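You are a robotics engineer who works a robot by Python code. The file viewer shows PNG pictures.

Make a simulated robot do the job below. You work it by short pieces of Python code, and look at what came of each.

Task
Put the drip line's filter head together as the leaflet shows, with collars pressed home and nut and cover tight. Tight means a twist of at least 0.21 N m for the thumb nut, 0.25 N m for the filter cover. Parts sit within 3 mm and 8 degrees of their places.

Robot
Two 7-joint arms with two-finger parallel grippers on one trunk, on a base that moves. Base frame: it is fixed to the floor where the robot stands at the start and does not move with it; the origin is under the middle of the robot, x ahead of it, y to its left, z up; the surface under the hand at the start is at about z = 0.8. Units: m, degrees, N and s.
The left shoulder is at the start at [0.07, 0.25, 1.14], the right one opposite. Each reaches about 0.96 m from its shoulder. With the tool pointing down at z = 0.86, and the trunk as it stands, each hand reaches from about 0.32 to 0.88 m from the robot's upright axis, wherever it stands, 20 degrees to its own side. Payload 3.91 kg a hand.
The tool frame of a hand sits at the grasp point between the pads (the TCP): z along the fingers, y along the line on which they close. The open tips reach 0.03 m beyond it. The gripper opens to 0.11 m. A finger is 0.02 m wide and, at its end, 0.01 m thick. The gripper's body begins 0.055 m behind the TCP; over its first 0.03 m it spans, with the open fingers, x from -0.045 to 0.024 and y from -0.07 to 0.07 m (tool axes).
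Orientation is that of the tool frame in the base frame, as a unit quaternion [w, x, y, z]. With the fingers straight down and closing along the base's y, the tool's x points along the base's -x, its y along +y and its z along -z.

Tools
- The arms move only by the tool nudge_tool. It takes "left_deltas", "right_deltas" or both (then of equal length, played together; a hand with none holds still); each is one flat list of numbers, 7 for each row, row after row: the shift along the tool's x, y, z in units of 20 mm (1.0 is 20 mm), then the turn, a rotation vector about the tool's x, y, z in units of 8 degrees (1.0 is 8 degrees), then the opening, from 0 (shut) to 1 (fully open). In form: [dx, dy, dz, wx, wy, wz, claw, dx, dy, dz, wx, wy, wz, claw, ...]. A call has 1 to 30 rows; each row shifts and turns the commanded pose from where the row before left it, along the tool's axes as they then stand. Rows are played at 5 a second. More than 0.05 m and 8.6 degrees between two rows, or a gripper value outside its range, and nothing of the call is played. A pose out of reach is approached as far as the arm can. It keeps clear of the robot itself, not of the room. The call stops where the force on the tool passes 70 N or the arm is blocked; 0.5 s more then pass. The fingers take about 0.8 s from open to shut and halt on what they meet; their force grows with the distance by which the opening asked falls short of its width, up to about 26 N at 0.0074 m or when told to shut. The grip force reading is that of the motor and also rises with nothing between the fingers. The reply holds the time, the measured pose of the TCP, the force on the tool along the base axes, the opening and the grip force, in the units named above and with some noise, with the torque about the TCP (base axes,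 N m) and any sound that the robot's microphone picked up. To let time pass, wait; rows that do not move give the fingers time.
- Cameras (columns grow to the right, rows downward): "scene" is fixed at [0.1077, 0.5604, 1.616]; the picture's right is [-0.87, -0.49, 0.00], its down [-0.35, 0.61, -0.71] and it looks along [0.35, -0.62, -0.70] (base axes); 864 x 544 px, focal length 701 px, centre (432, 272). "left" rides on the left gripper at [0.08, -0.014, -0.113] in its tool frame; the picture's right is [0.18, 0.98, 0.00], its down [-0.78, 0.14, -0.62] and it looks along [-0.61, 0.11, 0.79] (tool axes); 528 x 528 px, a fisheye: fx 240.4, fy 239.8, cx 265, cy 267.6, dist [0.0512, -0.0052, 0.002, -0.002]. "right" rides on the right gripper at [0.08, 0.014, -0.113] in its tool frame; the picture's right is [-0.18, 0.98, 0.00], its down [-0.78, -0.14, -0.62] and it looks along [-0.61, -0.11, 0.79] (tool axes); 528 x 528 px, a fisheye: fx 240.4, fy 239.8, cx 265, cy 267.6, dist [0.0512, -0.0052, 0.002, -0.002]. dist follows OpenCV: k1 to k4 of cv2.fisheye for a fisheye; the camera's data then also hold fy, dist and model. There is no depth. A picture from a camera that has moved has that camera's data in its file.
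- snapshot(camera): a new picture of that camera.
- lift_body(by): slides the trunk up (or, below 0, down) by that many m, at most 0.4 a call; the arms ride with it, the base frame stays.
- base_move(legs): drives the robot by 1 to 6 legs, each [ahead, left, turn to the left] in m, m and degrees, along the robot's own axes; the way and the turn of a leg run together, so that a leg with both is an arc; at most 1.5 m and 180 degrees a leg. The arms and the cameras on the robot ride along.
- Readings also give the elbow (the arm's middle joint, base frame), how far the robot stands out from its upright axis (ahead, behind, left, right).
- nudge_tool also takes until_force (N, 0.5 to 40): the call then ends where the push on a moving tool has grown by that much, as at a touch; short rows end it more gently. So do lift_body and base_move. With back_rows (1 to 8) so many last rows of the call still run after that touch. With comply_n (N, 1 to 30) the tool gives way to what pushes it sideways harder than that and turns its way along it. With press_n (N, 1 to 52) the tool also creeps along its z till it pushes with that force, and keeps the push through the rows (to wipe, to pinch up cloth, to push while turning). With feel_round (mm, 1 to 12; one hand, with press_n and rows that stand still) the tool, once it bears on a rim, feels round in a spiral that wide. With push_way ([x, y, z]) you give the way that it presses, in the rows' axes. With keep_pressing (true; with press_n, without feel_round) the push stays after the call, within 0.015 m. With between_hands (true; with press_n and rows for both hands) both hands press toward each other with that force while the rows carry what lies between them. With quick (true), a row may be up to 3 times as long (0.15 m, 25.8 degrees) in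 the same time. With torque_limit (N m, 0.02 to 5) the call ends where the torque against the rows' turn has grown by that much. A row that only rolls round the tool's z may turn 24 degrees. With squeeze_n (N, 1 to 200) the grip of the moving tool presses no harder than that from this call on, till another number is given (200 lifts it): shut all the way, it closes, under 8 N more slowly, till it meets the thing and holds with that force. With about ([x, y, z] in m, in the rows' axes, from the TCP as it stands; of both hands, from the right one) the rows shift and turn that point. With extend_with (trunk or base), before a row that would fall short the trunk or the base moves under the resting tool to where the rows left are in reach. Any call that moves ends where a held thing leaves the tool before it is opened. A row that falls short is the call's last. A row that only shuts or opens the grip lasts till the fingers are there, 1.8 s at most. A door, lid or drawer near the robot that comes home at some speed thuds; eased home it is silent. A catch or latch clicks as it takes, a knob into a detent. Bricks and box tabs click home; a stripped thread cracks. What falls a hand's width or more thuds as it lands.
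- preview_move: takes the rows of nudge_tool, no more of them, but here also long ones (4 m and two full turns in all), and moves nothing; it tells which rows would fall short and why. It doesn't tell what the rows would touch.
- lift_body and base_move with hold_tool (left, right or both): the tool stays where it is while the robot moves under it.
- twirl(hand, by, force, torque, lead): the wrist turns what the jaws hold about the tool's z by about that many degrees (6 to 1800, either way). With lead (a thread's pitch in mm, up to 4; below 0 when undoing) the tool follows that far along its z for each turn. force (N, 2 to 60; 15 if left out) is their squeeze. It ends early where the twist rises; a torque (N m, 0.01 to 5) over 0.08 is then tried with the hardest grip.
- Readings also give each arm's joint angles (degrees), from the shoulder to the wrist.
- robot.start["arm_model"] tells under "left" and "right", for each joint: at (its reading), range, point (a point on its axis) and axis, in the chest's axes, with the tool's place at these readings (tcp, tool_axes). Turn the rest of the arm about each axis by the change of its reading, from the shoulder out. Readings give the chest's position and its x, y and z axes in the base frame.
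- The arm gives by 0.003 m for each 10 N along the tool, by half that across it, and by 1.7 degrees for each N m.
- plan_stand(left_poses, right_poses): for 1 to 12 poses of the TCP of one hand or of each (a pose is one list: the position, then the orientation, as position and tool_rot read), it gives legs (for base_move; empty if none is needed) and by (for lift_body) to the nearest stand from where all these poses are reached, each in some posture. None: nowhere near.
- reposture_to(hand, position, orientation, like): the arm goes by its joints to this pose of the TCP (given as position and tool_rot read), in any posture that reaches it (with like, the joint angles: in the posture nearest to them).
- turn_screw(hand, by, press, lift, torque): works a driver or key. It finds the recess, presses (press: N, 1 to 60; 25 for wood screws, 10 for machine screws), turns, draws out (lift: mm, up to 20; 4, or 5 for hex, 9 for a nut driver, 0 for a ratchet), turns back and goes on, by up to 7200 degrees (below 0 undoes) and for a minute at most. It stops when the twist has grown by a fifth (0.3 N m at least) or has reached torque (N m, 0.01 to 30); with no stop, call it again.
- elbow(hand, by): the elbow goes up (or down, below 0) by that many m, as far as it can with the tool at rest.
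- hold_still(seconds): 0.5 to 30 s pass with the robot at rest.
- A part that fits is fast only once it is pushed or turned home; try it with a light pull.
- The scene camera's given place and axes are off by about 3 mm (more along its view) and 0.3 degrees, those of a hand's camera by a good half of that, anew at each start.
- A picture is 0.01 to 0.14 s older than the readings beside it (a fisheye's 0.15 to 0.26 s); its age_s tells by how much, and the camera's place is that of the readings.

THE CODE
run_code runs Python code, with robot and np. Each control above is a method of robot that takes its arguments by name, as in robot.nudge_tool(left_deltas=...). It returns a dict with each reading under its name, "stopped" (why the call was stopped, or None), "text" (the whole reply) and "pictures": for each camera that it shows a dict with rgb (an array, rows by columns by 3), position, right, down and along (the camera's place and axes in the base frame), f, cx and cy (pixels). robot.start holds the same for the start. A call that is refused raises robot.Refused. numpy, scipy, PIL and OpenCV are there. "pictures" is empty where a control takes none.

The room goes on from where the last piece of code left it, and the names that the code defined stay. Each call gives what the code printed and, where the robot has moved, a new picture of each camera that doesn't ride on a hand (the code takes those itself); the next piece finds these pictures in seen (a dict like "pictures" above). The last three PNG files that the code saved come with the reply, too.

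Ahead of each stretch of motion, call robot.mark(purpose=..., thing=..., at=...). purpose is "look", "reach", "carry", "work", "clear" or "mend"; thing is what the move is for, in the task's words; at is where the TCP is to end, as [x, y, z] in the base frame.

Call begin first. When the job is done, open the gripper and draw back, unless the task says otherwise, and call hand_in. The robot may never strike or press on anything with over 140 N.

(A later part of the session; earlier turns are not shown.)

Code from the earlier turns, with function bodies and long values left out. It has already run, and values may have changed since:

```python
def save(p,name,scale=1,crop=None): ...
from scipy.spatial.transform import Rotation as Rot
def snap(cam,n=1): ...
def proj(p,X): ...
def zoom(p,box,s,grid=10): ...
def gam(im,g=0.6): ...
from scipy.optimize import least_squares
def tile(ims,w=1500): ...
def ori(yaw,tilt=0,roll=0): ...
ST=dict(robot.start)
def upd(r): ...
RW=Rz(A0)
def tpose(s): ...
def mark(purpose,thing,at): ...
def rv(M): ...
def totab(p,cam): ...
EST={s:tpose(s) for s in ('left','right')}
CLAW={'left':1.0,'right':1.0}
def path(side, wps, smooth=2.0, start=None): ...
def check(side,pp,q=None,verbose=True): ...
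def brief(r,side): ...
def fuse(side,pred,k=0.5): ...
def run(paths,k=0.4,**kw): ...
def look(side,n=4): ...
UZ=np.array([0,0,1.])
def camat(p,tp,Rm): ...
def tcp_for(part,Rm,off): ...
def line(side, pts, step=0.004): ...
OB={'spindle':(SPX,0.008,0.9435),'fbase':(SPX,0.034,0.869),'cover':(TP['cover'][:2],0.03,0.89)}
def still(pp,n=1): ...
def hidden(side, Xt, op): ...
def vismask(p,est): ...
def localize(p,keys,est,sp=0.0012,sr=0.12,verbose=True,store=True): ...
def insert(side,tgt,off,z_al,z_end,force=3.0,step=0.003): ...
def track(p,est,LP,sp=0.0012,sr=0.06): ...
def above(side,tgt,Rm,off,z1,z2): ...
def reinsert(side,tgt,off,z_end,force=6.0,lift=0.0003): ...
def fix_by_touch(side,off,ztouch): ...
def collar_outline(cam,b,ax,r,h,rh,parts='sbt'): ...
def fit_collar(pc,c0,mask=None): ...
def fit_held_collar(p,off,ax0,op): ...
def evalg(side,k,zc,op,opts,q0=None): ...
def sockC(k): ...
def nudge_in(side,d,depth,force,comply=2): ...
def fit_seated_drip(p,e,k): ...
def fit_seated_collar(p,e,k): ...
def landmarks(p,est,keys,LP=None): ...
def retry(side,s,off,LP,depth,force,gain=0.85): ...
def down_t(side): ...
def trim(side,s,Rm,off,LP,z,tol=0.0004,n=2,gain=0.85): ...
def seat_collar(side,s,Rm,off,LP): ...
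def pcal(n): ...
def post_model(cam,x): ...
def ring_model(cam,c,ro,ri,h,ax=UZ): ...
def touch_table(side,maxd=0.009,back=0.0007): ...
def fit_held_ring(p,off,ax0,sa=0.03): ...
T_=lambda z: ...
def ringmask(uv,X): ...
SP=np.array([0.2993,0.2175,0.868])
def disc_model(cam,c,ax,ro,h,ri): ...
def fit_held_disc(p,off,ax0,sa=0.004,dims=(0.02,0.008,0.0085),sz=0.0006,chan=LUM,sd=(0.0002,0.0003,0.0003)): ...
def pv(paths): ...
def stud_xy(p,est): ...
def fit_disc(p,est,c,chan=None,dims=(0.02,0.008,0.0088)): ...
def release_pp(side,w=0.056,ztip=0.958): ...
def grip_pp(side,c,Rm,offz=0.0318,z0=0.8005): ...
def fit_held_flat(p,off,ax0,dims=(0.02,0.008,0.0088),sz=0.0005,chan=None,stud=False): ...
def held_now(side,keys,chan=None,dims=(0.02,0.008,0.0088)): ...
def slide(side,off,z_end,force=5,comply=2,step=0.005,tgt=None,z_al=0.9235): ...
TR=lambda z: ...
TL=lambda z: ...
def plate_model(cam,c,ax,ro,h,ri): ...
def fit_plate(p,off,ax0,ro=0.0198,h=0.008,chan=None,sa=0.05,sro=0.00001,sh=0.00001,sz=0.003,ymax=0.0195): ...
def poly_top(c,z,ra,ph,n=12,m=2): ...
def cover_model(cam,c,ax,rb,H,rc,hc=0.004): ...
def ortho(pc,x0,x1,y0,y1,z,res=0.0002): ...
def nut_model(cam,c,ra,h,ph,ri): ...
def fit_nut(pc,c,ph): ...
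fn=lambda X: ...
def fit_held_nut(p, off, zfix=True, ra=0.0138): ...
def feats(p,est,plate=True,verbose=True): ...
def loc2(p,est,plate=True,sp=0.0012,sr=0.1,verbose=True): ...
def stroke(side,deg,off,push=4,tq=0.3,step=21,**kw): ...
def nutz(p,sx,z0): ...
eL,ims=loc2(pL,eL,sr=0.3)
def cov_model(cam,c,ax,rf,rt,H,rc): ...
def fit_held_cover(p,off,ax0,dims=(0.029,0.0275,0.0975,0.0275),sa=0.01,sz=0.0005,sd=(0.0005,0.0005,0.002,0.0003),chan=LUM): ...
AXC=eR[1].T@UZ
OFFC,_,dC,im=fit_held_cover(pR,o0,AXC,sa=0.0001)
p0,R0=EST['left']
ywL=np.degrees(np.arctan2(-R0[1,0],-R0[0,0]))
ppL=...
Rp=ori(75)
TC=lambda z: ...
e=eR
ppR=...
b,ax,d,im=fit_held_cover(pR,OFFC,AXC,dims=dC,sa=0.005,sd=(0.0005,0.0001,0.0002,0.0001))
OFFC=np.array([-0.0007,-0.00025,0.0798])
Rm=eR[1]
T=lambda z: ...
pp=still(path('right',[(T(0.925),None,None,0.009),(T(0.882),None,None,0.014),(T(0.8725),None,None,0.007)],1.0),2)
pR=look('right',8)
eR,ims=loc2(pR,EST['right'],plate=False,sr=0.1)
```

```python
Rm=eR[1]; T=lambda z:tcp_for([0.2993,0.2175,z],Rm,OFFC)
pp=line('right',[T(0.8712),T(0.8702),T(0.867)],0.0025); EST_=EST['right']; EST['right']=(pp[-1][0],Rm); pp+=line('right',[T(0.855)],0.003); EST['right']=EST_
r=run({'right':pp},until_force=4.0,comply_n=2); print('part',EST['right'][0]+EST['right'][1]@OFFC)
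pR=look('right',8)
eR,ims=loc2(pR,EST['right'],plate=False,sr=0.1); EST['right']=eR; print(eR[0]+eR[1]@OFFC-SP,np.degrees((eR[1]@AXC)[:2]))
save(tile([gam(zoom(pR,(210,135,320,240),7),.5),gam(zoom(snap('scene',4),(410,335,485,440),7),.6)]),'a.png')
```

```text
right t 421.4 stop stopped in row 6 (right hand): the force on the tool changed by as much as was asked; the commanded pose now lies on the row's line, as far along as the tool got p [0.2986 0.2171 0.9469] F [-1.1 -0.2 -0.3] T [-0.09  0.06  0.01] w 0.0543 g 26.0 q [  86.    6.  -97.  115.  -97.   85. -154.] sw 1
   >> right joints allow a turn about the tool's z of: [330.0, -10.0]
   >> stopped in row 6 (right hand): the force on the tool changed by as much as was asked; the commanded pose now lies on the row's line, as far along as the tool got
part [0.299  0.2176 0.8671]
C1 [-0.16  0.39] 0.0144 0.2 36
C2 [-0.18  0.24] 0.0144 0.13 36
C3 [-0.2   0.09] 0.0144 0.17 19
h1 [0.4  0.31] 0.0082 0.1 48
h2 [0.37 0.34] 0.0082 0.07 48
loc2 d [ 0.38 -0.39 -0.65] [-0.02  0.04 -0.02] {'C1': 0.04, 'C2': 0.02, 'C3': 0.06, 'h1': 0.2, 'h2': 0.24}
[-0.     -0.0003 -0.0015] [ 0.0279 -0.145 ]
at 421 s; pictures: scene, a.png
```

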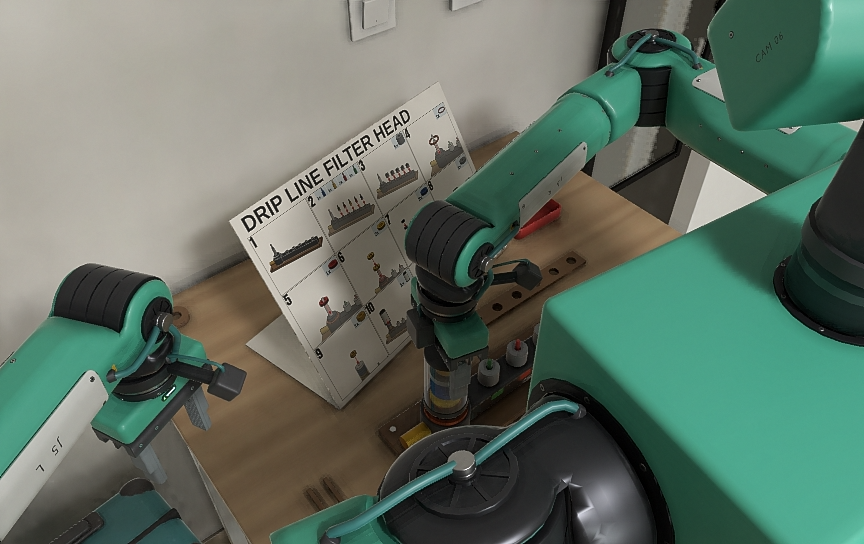

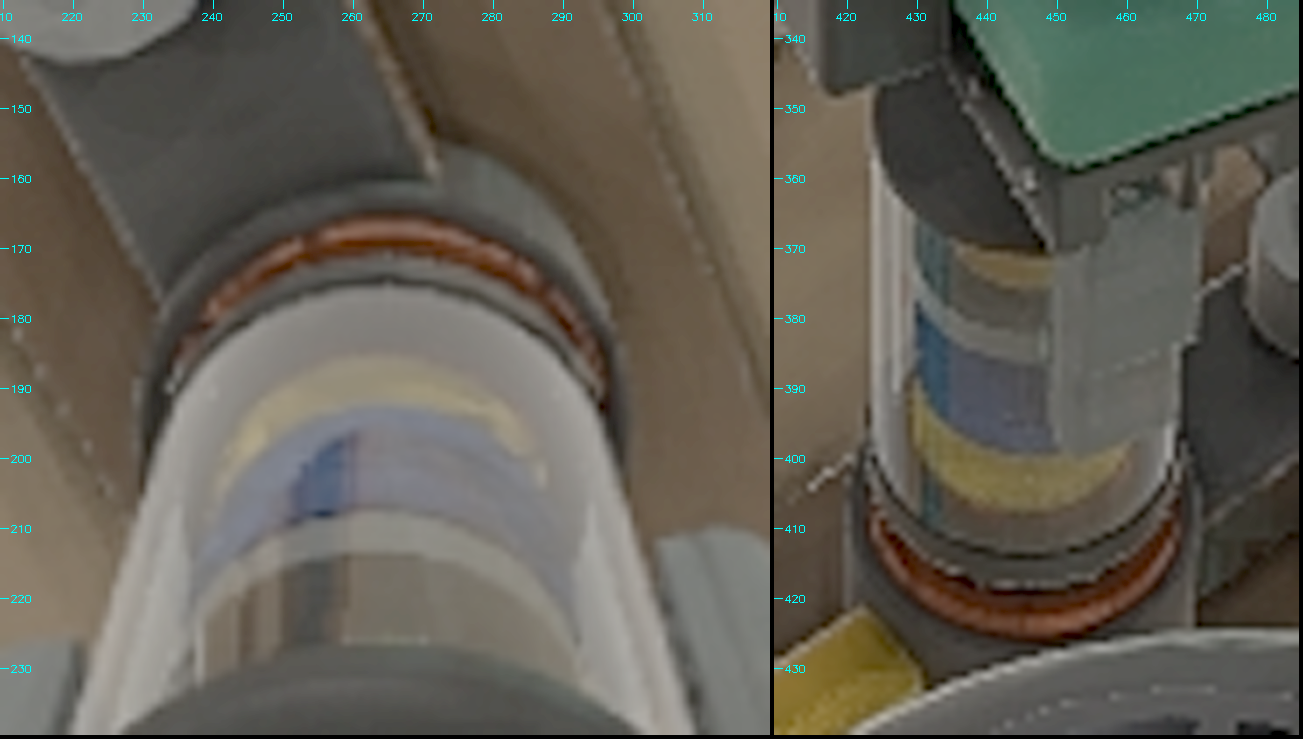

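```python
mark('work','filter cover',T(0.857))
z0=eR[0][2]
r=stroke('right',310,OFFC,push=5,tq=0.3,step=16)
pR=look('right',8); SKIP={'C1','C2','C3','h1','h2'}
save(tile([gam(zoom(pR,(210,135,320,240),7),.5),gam(zoom(snap('scene',4),(410,335,485,440),7),.6)]),'a.png'); save(gam(pR['rgb'],.6),'b.png',2)
p_,R_=tpose('right'); print(p_,p_+R_@OFFC,np.degrees(R_[:2,2]))
```

```text
right t 425.9 stop None p [0.2992 0.2183 0.9437] F [-2.7  0.3  1.7] T [ 0.05 -0.02  0.02] w 0.0543 g 26.1 q [  65.    6.  -80.  114. -111.  106.  150.] sw -24
   >> right joints allow a turn about the tool's z of: [20.0, -320.0]
   moved [ 0.51  1.16 -3.2 ] turn [  0.1   0.1 -49.6]
[0.2992 0.2183 0.9437] [0.2991 0.2188 0.8639] [ 0.0761 -0.1431]
at 426 s; pictures: scene, a.png, b.png
```

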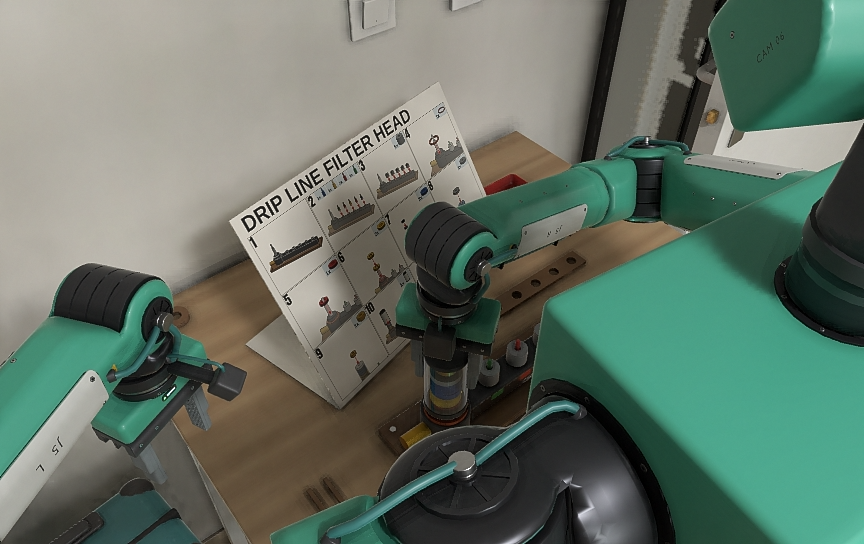

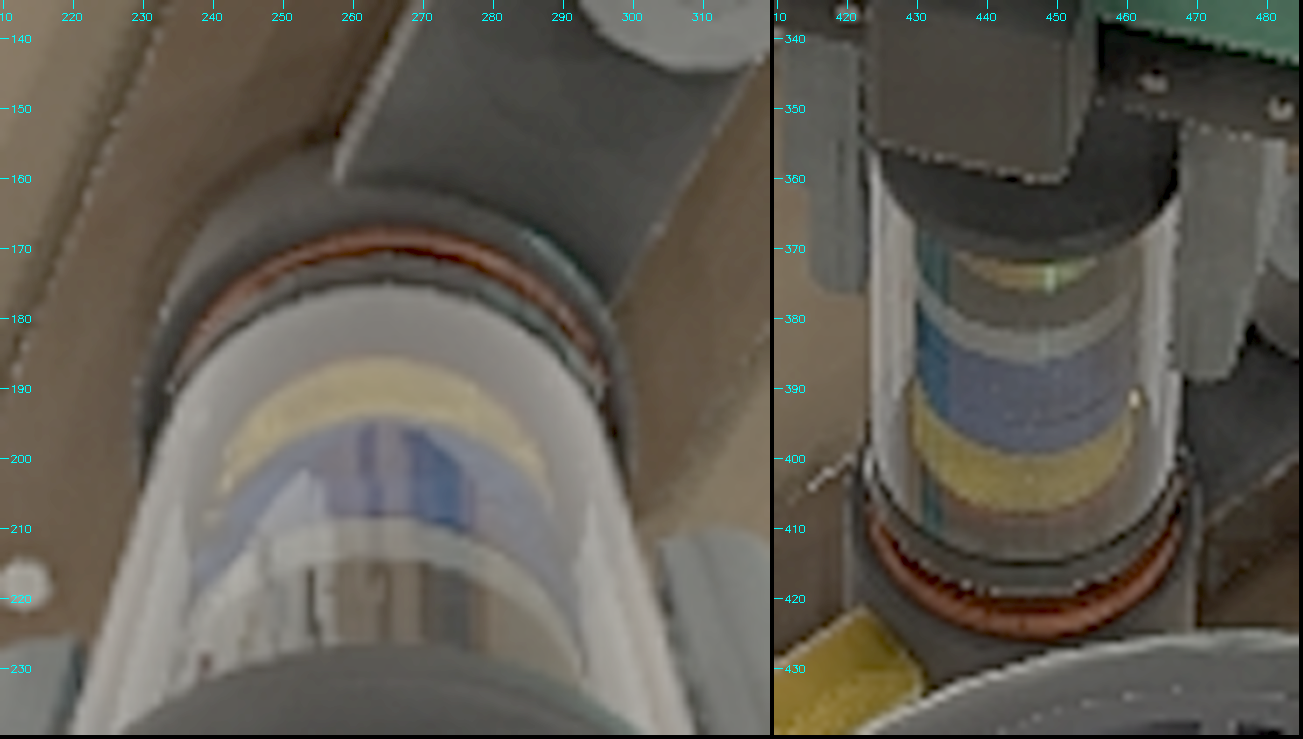

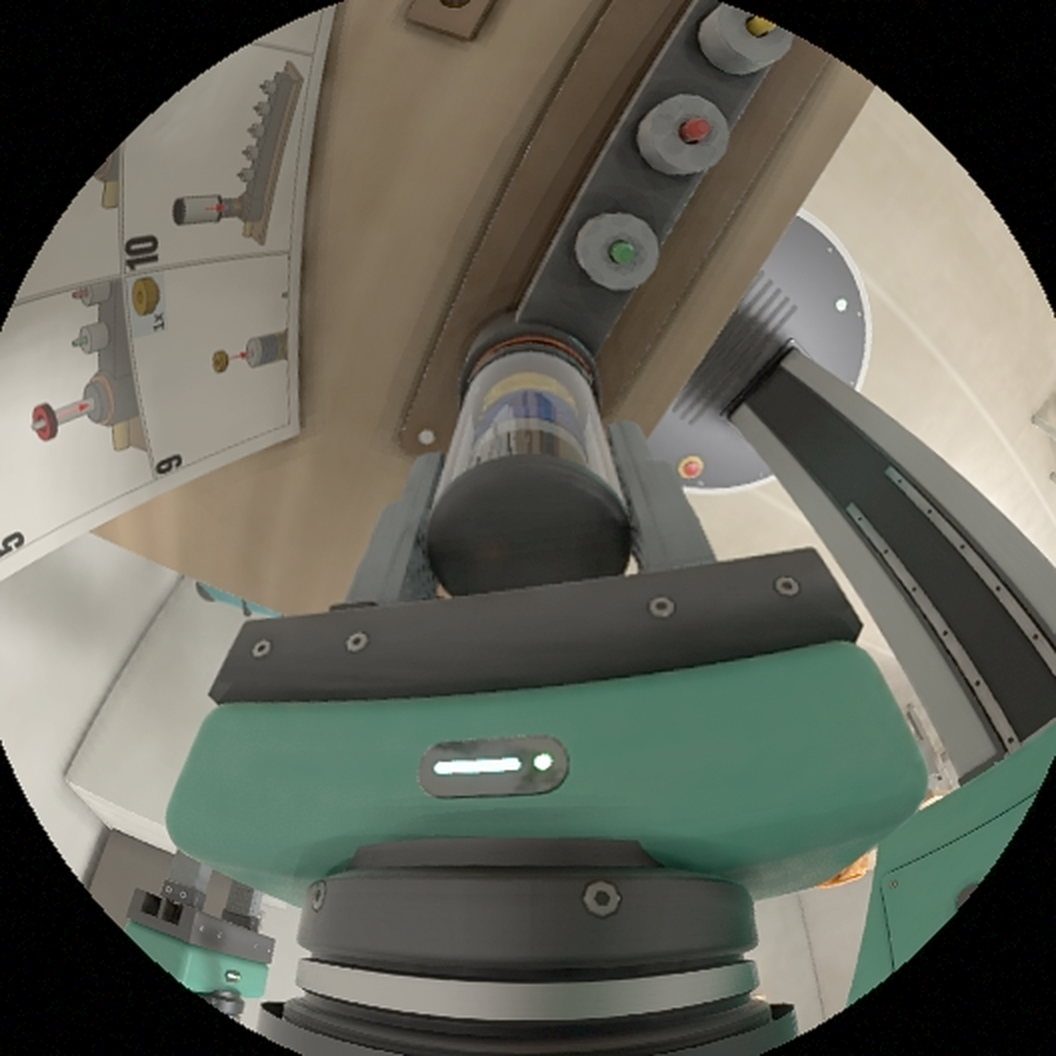

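```python
def loc3(p,est,plate=False,sp=0.0012,sr=(0.1,0.1,2.0),verbose=False):
    for it in range(3):
        F,ims=feats(p,est,plate,verbose and it==2)
        def pose_(x): return est[0]+x[:3],Rot.from_rotvec(x[3:]).as_matrix()@est[1]
        X=np.array([a[1] for a in F]); UV=np.array([a[2] for a in F]); sg=np.array([a[3] for a in F])[:,None]
        if it==0: e0=est
        fn=lambda x:np.r_[((proj(camat(p,*pose_(x)),X)-UV)/sg).ravel(),(est[0]+x[:3]-e0[0])/sp,rv(pose_(x)[1]@e0[1].T)/np.radians(sr)]
        o=least_squares(fn,np.zeros(6),loss='soft_l1',x_scale=1e-3); e=np.linalg.norm(o.fun[:-6].reshape(-1,2)*sg,axis=1); est=pose_(o.x)
    print('loc3 d',((est[0]-e0[0])*1000).round(2),np.degrees(rv(est[1]@e0[1].T)).round(2),{a[0]:round(float(v),2) for a,v in zip(F,e)}); return est,ims
SKIP={'scrB'}
eR,ims=loc3(pR,tpose('right'),verbose=True); print(eR[0],eR[0]+eR[1]@OFFC,np.degrees(eR[1][:2,2]))
print(RW.T@np.array(ST['right_elbow']))
check('right',[(eR[0],tpose('right')[1],0.6)])
```

```text
C1 [-0.01  0.04] 0.0143 0.17 36
C2 [-0.02  0.05] 0.0143 0.15 34
C3 [ 0.01 -0.08] 0.0144 0.14 19
scrA [ 0.01 -0.06] 0.0042 0.11 48
loc3 d [ 0.24 -1.54 -0.34] [ 0.06 -0.01  1.6 ] {'C1': 0.05, 'C2': 0.07, 'C3': 0.09, 'scrA': 0.05}
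[0.2994 0.2167 0.9434] [0.2993 0.2173 0.8636] [ 0.0858 -0.08  ]
[ 0.3094 -0.1416  1.0389]
right 1 rows; ikerr 0.0000 {'hand-mani': (0.067, 0), 'hand-spindle': (0.03, 0), 'hand-fbase': (0.047, 0), 'hand-spindle2': (0.028, 0), 'hand-fbase2': (0.059, 0), 'hand-stack': (0.015, 0), 'hand-nut': (0.02, 0)} q [  65.    6.  -80.  114. -110.  106.  150.] sw -24
at 426 s; pictures: none, as the robot has not moved
```

```python
def wind_back(side,deg,z,w,e):
    R_=tpose(side)[1]; yw=np.degrees(np.arctan2(-R_[1,0],-R_[0,0])); EST[side]=(e[0],R_); w=w/0.11
    c=np.array([0.2993,0.2175,z]); n=int(np.ceil(deg/23)); pp=[(e[0],R_,w),(c,ori(yw),w)]+[(c,ori(yw+deg*(i+1)/n),w) for i in range(n)]
    return run({side:still(pp,1)},k=0.3)
r=wind_back('right',280,0.9434,0.067,eR)
print(RW.T@np.array(ST['right_elbow']))
pR=look('right',8); SKIP={'scrA'}; eR,ims=loc3(pR,EST['right'],verbose=True); print(eR[0],np.degrees(eR[1][:2,2]))
save(tile([gam(zoom(pR,(190,135,340,300),5),.5)]+ims),'a.png')
```

```text
right t 429.7 stop None p [0.2984 0.2196 0.9426] F [-0.1  0.3 -0.4] T [-0.01 -0.   -0.02] w 0.0674 g 0.1 q [  88.    6.  -99.  114.  -96.   83. -124.] sw 3
   >> right joints allow a turn about the tool's z of: [300.0, -40.0]
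   err mm [-0.9  2.1 -0.8] deg [-0.06  0.1   0.48]
[ 0.3479 -0.1475  1.1799]
C1 [-0.01 -0.02] 0.0143 0.14 31
C2 [-0.03  0.02] 0.0143 0.13 33
C3 [-0.02  0.  ] 0.0144 0.23 35
h1 [ 0.38 -0.14] 0.0082 0.15 48
h2 [0.21 0.01] 0.0082 0.12 48
scrB [0.02 0.01] 0.0042 0.08 48
loc3 d [-0.36 -0.01 -0.8 ] [0.02 0.1  0.14] {'C1': 0.03, 'C2': 0.04, 'C3': 0.02, 'h1': 0.25, 'h2': 0.14, 'scrB': 0.02}
[0.2987 0.2181 0.9424] [-0.1239 -0.0011]
at 430 s; pictures: scene, a.png
```

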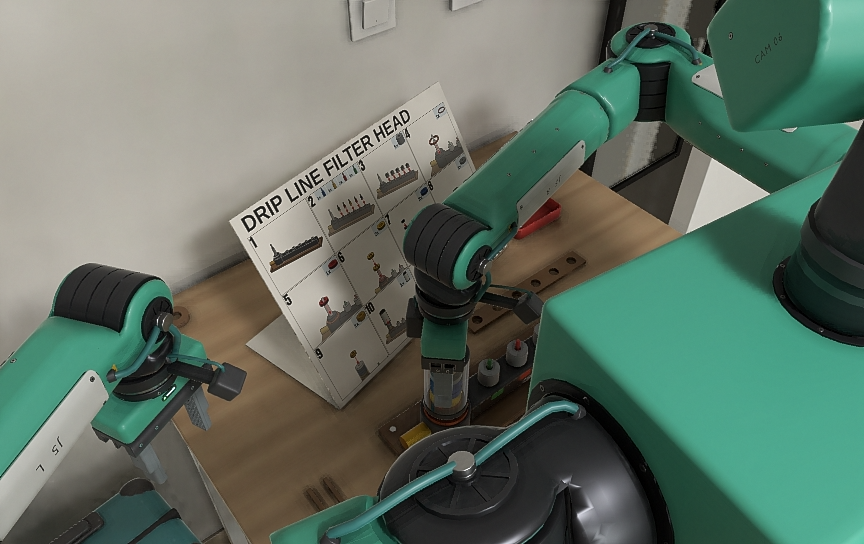

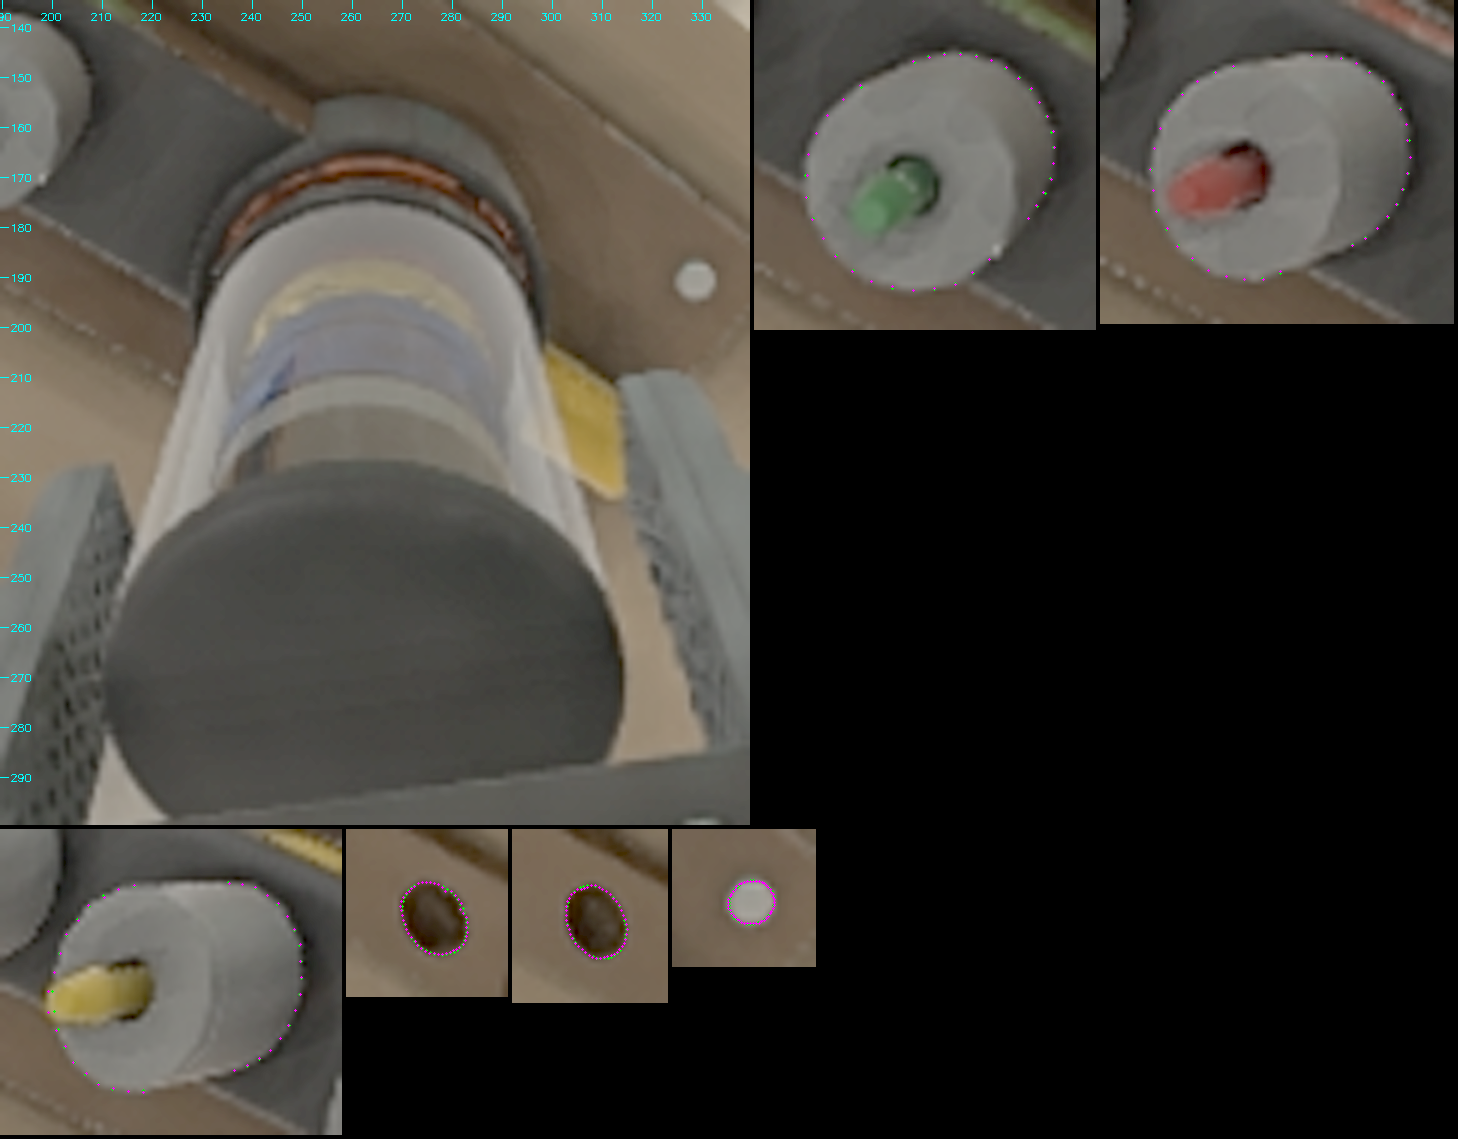

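```python
def regrip(side,e):
    d=e[1].T@np.array([0.2993-e[0][0],0.2175-e[0][1],0])*0.9
    r=upd(robot.nudge_tool(**{side+'_deltas':[float(d[0]/0.02),float(d[1]/0.02),0,0,0,0,0.06/0.11]+[0.]*7})); CLAW[side]=0.0; brief(r,side); fuse(side,None)
regrip('right',eR); OZ=eR[0][2]-0.8636
r=stroke('right',270,None,push=3,tq=0.15,step=16)
pR=look('right',8); SKIP={'scrB'}; eR,ims=loc3(pR,tpose('right')); print(eR[0],'foot',eR[0][2]-OZ,np.degrees(eR[1][:2,2]),RW.T@np.array(ST['right_elbow']))
save(tile([gam(zoom(pR,(210,135,320,240),7),.5),gam(zoom(snap('scene',4),(410,335,485,440),7),.6)]),'a.png')
```

```text
right t 430.9 stop None p [0.2982 0.219  0.9428] F [-2.   0.4  2.8] T [ 0.01 -0.04  0.  ] w 0.0535 g 26.0 q [  88.    6.  -99.  114.  -96.   83. -124.] sw 3
   >> right joints allow a turn about the tool's z of: [300.0, -40.0]
right t 434.6 stop None p [0.2988 0.2181 0.9397] F [-1.7  1.2  2.1] T [ 0.01 -0.01  0.04] w 0.0535 g 25.5 q [  71.    7.  -85.  114. -106.  100.  142.] sw -16
   >> right joints allow a turn about the tool's z of: [30.0, -310.0]
   moved [ 0.55 -0.86 -3.1 ] turn [  0.    0.  -90.1]
loc3 d [0.73 0.84 0.35] [ 0.01 -0.01 -0.59] {'scrA': 0.02}
[0.2995 0.219  0.94  ] foot 0.8612909414876676 [0.011 0.013] [ 0.3241 -0.1471  1.0751]
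at 435 s; pictures: scene, a.png
```

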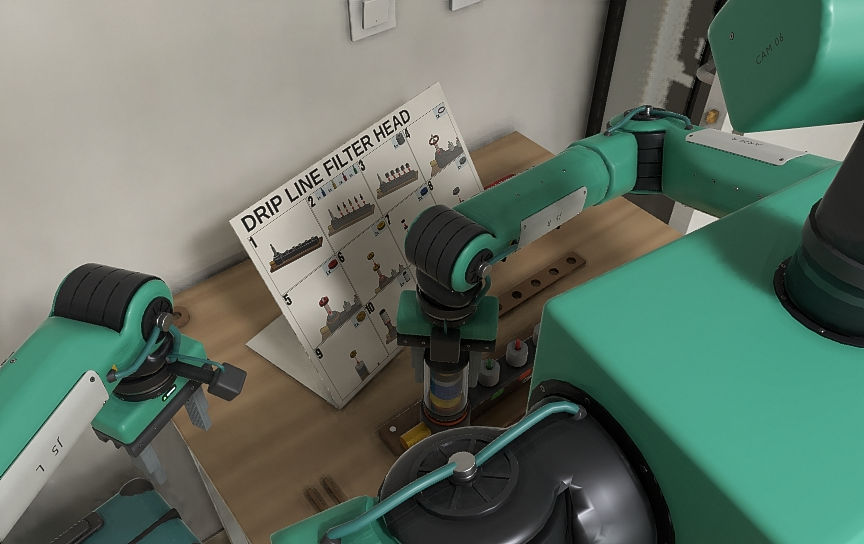

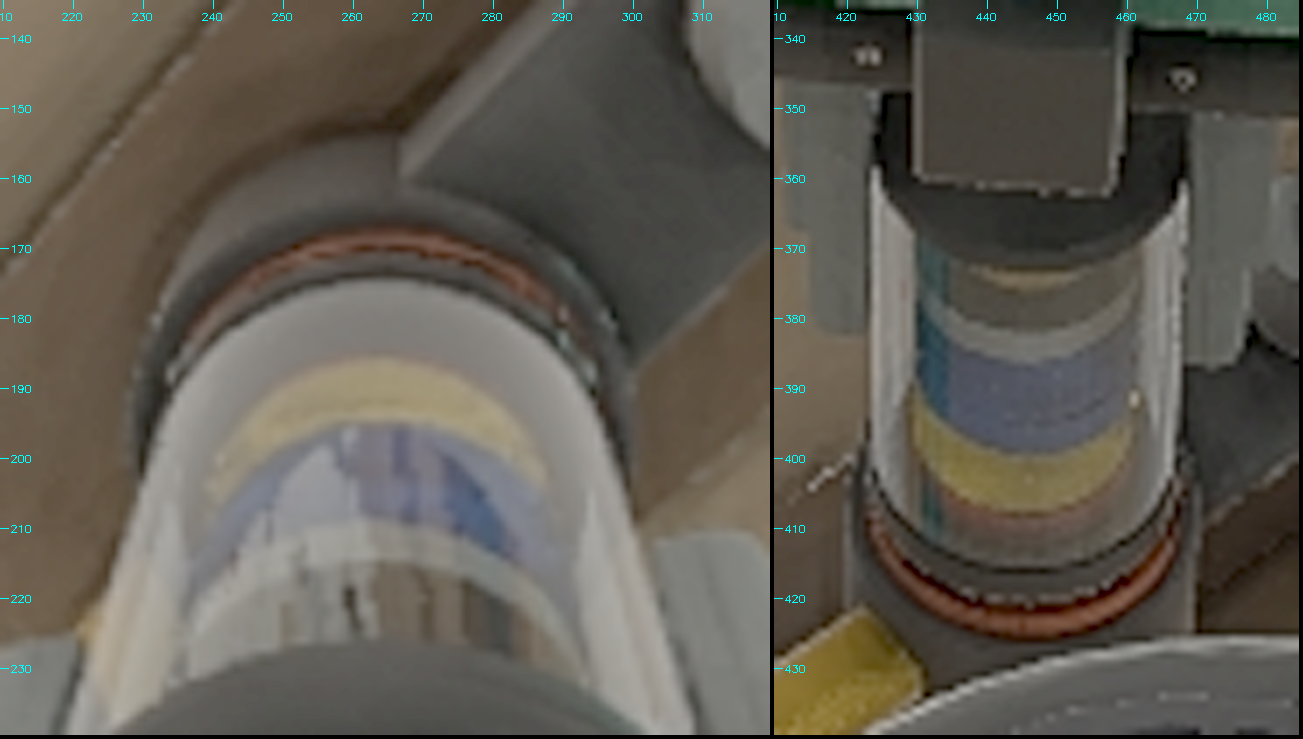

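```python
p_=tpose('right')[0]; e=(np.array([0.2993,0.2175,0.9398]),tpose('right')[1])
r=wind_back('right',270,0.9402,0.067,e)
pR=look('right',8); SKIP={'scrA'}; eR,ims=loc3(pR,EST['right']); print(eR[0],np.degrees(eR[1][:2,2]))
assert np.linalg.norm(eR[0][:2]-SP[:2])<0.003 and not r['stopped']
regrip('right',eR); OZ=eR[0][2]-0.8612; zr=tpose('right')[0][2]
r=stroke('right',270,None,push=3,tq=0.15,step=14)
pR=look('right',8); print('foot',0.8612+tpose('right')[0][2]-zr,RW.T@np.array(ST['right_elbow']))
save(tile([gam(zoom(pR,(210,135,320,240),7),.5),gam(zoom(snap('scene',4),(410,335,485,440),7),.6)]),'a.png')
```

```text
right t 438.2 stop None p [0.2994 0.218  0.9392] F [ 0.3 -0.6 -0.4] T [ 0.04  0.04 -0.01] w 0.0675 g 0.2 q [  87.    6.  -99.  114.  -96.   83. -125.] sw 3
   >> right joints allow a turn about the tool's z of: [300.0, -40.0]
   err mm [ 0.1  0.5 -1. ] deg [-0.09  0.35  0.25]
loc3 d [ 0.57 -0.76  0.04] [ 0.01  0.1  -0.84] {'C1': 0.06, 'C2': 0.08, 'C3': 0.04, 'h1': 0.33, 'h2': 0.19, 'scrB': 0.01}
[0.2999 0.2169 0.9399] [-0.2023 -0.0184]
right t 439.4 stop None p [0.2972 0.2186 0.9407] F [-2.5 -0.8  0.2] T [-0.   -0.02  0.02] w 0.0537 g 25.9 q [  87.    6.  -99.  114.  -96.   82. -124.] sw 3
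   >> right joints allow a turn about the tool's z of: [300.0, -40.0]
right t 443.8 stop None p [0.3002 0.2175 0.9386] F [ 0.7 -3.2  2.2] T [ 0.04 -0.04 -0.02] w 0.0537 g 25.7 q [  70.    7.  -85.  114. -107.  100.  142.] sw -17
   >> right joints allow a turn about the tool's z of: [30.0, -310.0]
   moved [ 3.   -1.09 -2.1 ] turn [ -0.3   0.5 -90. ]
foot 0.8590999999999999 [ 0.3215 -0.149   1.0688]
at 444 s; pictures: scene, a.png
```

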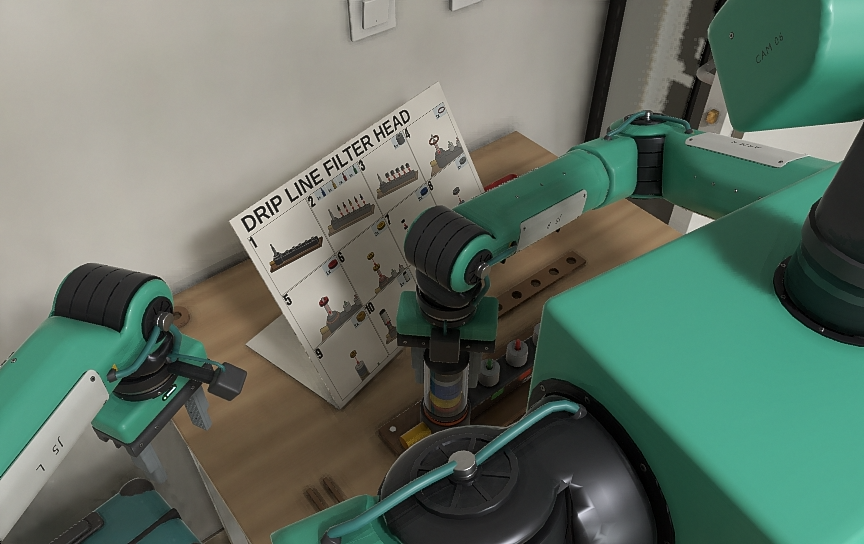

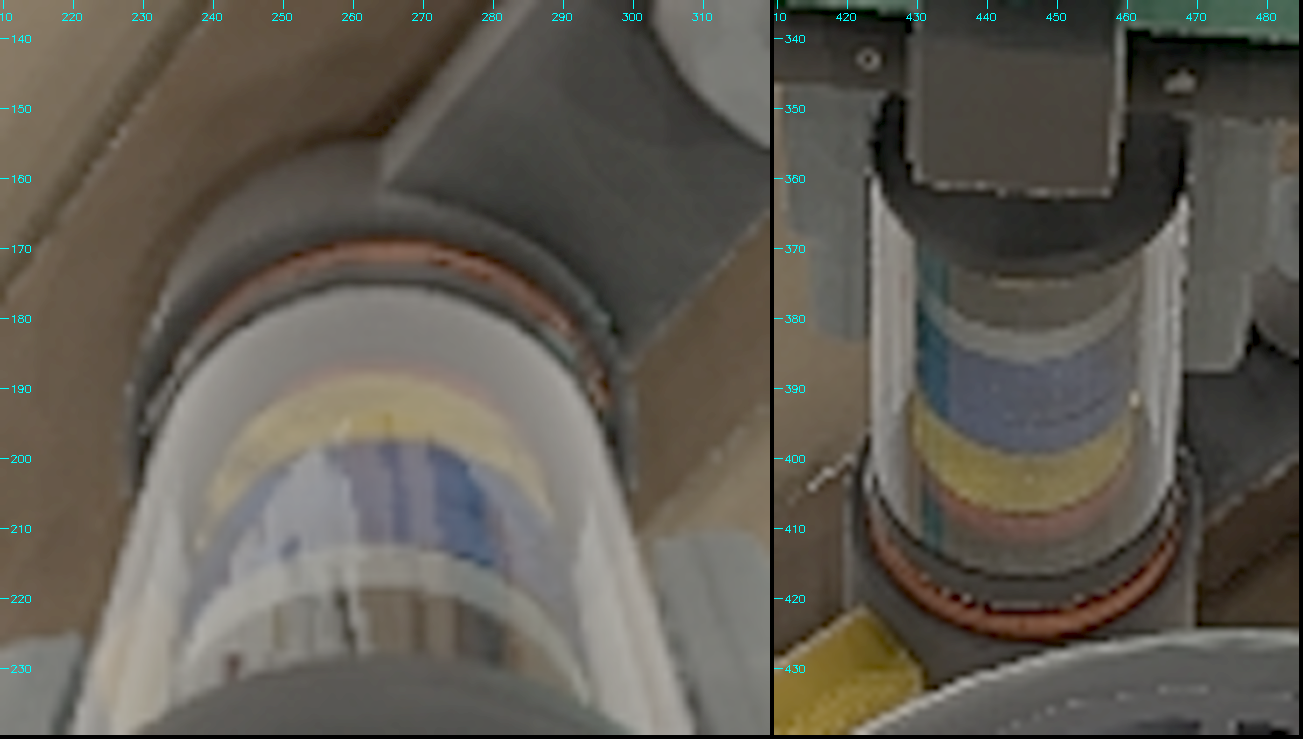

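```python
SKIP={'scrB'}; eR,ims=loc3(pR,tpose('right')); print(eR[0])
b,ax,d,im=fit_held_cover(pR,np.array([0,0,0.079]),tpose('right')[1].T@UZ,dims=dC,sa=0.002,sd=(0.0001,0.0001,0.0002,0.0001))
R_=tpose('right')[1]; c0=np.array([0.2993,0.2175,0.859])-R_@b; print(c0,tpose('right')[0])
r=wind_back('right',200,0.9385,0.067,(c0,R_))
pR=look('right',8); SKIP=set(); eR,ims=loc3(pR,EST['right'],verbose=True); print(eR[0],np.degrees(eR[1][:2,2]))
b,ax,d,im=fit_held_cover(pR,np.array([0,0,eR[0][2]-0.859]),eR[1].T@UZ,dims=dC,sa=0.001,sd=(0.0001,0.0001,0.0002,0.0001)); print(eR[1].T@(np.array([0.2993,0.2175,0.859])-eR[0]))
save(im,'a.png')
```

```text
loc3 d [-0.57 -0.56 -1.02] [0.02 0.   2.61] {'C1': 0.04, 'C2': 0.04, 'C3': 0.04, 'scrA': 0.0}
[0.2996 0.2169 0.9376]
cover [ 0.001  -0.0003  0.0792] axis [-0.0187  0.0036 -0.9998] [0.0284 0.0271 0.0984 0.027 ] 0.34 46
[0.2987 0.2182 0.9382] [0.3002 0.2175 0.9386]
right t 446.6 stop None p [0.2981 0.218  0.9373] F [-0.2 -0.7 -1.5] T [-0.01  0.01 -0.01] w 0.0677 g 0.0 q [ 84.   7. -97. 115. -99.  85. -55.] sw 0
   >> right joints allow a turn about the tool's z of: [230.0, -110.0]
   err mm [-1.2  0.5 -1.2] deg [ 0.1  -0.46  0.12]
C2 [ 0.12 -0.1 ] 0.0145 0.08 17
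C3 [-0.08  0.  ] 0.0144 0.15 20
scrA [-0.12  0.02] 0.0041 0.09 48
scrB [0.06 0.02] 0.004 0.1 48
loc3 d [ 0.29  0.11 -0.75] [ 0.03 -0.02  0.02] {'C2': 0.11, 'C3': 0.07, 'scrA': 0.11, 'scrB': 0.06}
[0.2992 0.2177 0.9374] [0.1619 0.0645]
cover [0.0003 0.     0.0785] axis [-0.002   0.0068 -1.    ] [0.0251 0.0274 0.0984 0.0271] 0.37 41
[-0.     -0.0004  0.0784]
at 447 s; pictures: scene, a.png
```

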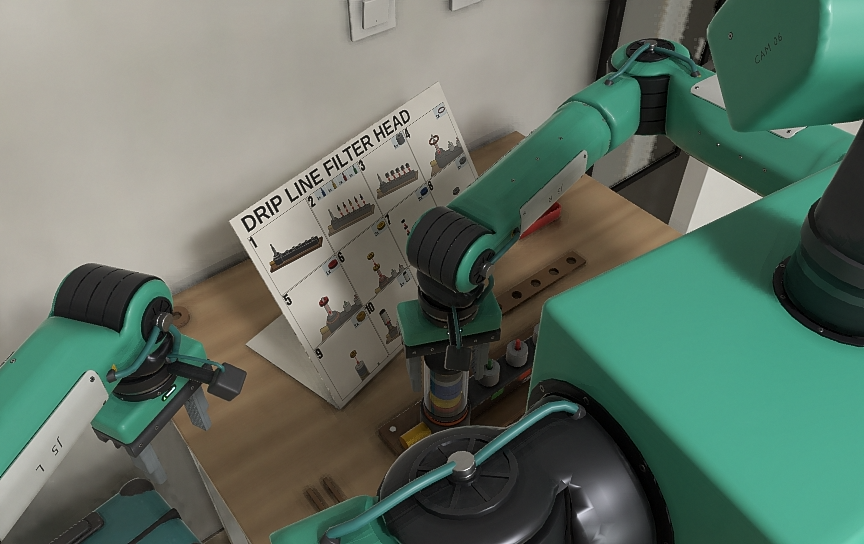

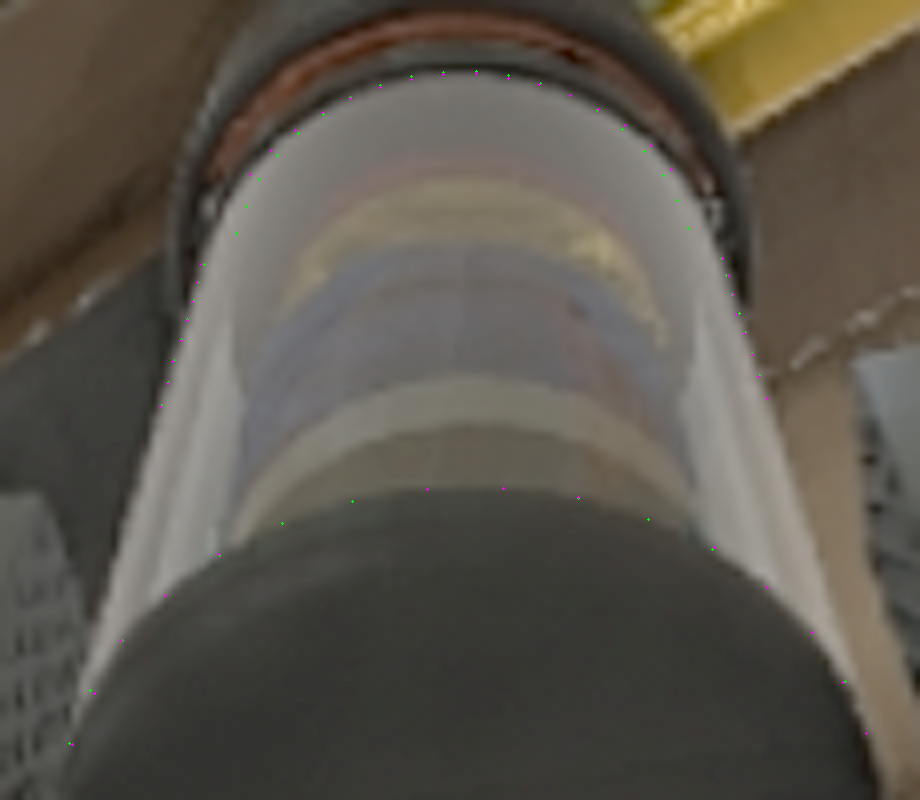

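```python
r=upd(robot.twirl(hand='right',by=600,force=20,torque=0.33,lead=3.0)); brief(r,'right'); fuse('right',None); CLAW['right']=r['right_gripper_width']/0.11
print(RW.T@np.array(ST['right_elbow']))
pR=look('right',8)
save(tile([gam(zoom(pR,(210,135,320,240),7),.5),gam(zoom(snap('scene',4),(410,335,485,440),7),.6)]),'a.png'); save(gam(pR['rgb'],.6),'b.png',2)
```

```text
right t 468.2 stop the twist at the wrist rose to the torque asked for p [0.2994 0.2204 0.9365] F [ 0.4  0.3 -0.3] T [-0.03 -0.01 -0.04] w 0.0696 g 0.1 q [ 84.   6. -97. 114. -99.  86. -52.] sw 0
   >> fingers rolled: 238.0
   >> strokes: 4
   >> stopped: the twist at the wrist rose to the torque asked for
[ 0.342  -0.145   1.1606]
at 468 s; pictures: scene, a.png, b.png
```

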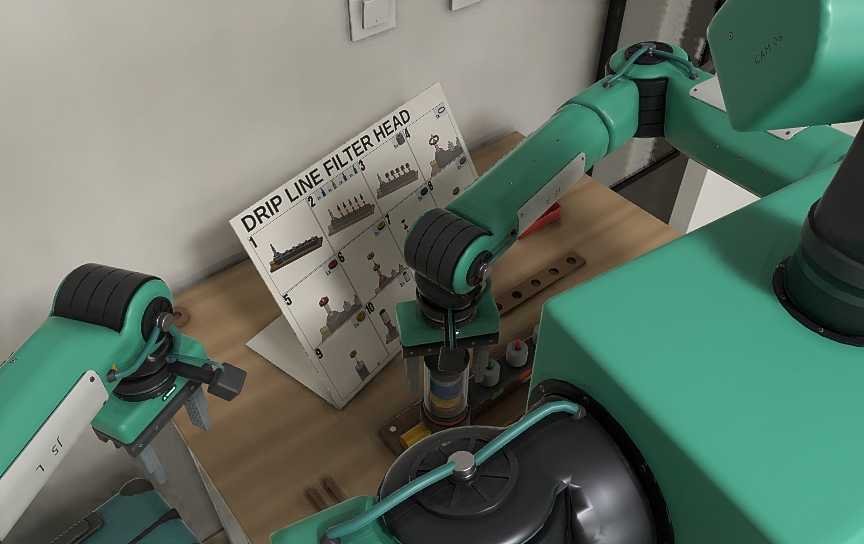

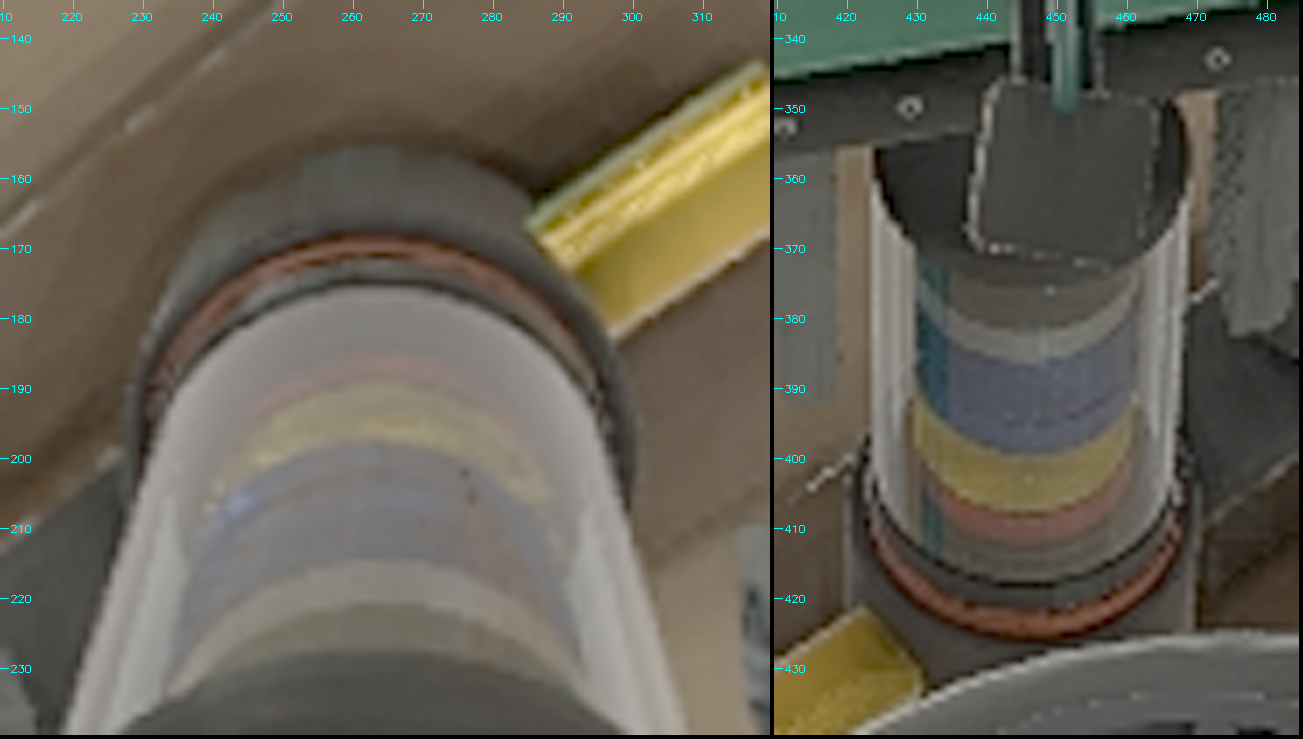

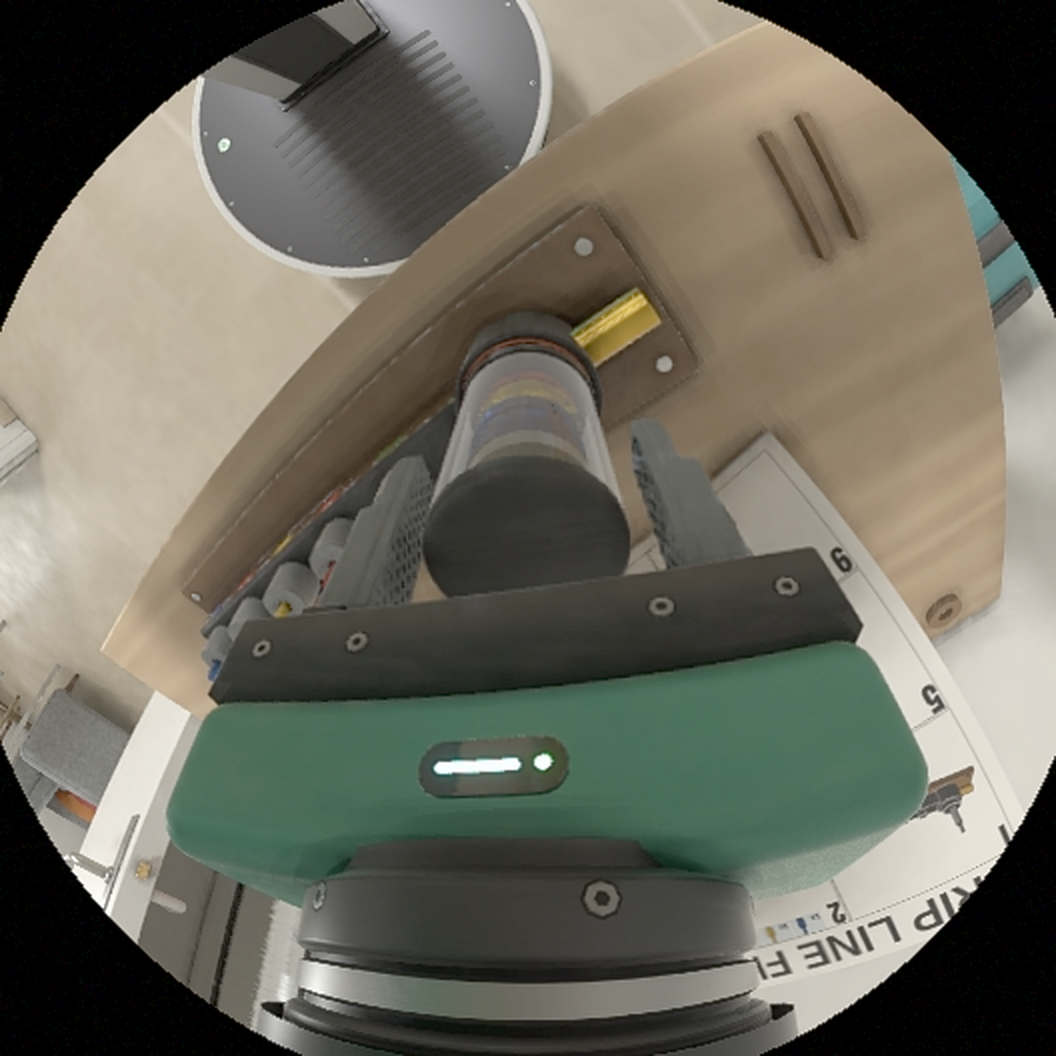

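```python
for k in ('spindle','spindle2','stack','nut'): OB.pop(k,None)
OB['cover']=(SP[:2].copy(),0.028,0.956)
SKIP={'C1','C2','C3','h1','h2'}; eR,ims=loc3(pR,tpose('right')); print(eR[0]); EST['right']=(eR[0],tpose('right')[1]); p0,R0=EST['right']
ppR=still(path('right',[((0.2993,0.2177,p0[2]+0.015),None,0.082,0.012),((0.2993,0.2175,1.015),None,None,0.028),((0.305,0.12,1.035),ori(-10),None,0.035),((0.31,-0.07,1.035),ori(12),None,0.035)],2.0),1); cR=check('right',ppR)
assert pv({'right':ppR})
mark('clear','filter cover',ppR[-1][0])
r=run({'right':ppR})
pR=look('right',8); save(gam(pR['rgb'],.6),'a.png',2)
ps=snap('scene',6); save(gam(zoom(ps,(370,290,570,460),6),.6),'b.png')
```

```text
loc3 d [ 0.04 -1.78 -0.12] [-0.02  0.   -0.02] {'scrA': 0.01, 'scrB': 0.01}
[0.2995 0.2186 0.9364]
right 15 rows; ikerr 0.0001 {'arm-door': (0.073, 9), 'hand-mani': (0.064, 0), 'hand-fbase': (0.043, 0), 'hand-fbase2': (0.055, 0), 'hand-cover': (0.006, 0)} q [  90.   54.  -86.  131.  -87.   93. -123.] sw -1
every row is in reach
right t 471.5 stop None p [ 0.3073 -0.0713  1.0356] F [ 0.4 -1.1  0.7] T [-0.02  0.02  0.01] w 0.0815 g 0.1 q [  91.   54.  -86.  132.  -87.   92. -122.] sw -1
   >> right joints allow a turn about the tool's z of: [290.0, -50.0]
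   err mm [-2.7 -1.3  0.6] deg [ 0.21 -0.3  -0.  ]
at 472 s; pictures: scene, a.png, b.png
```

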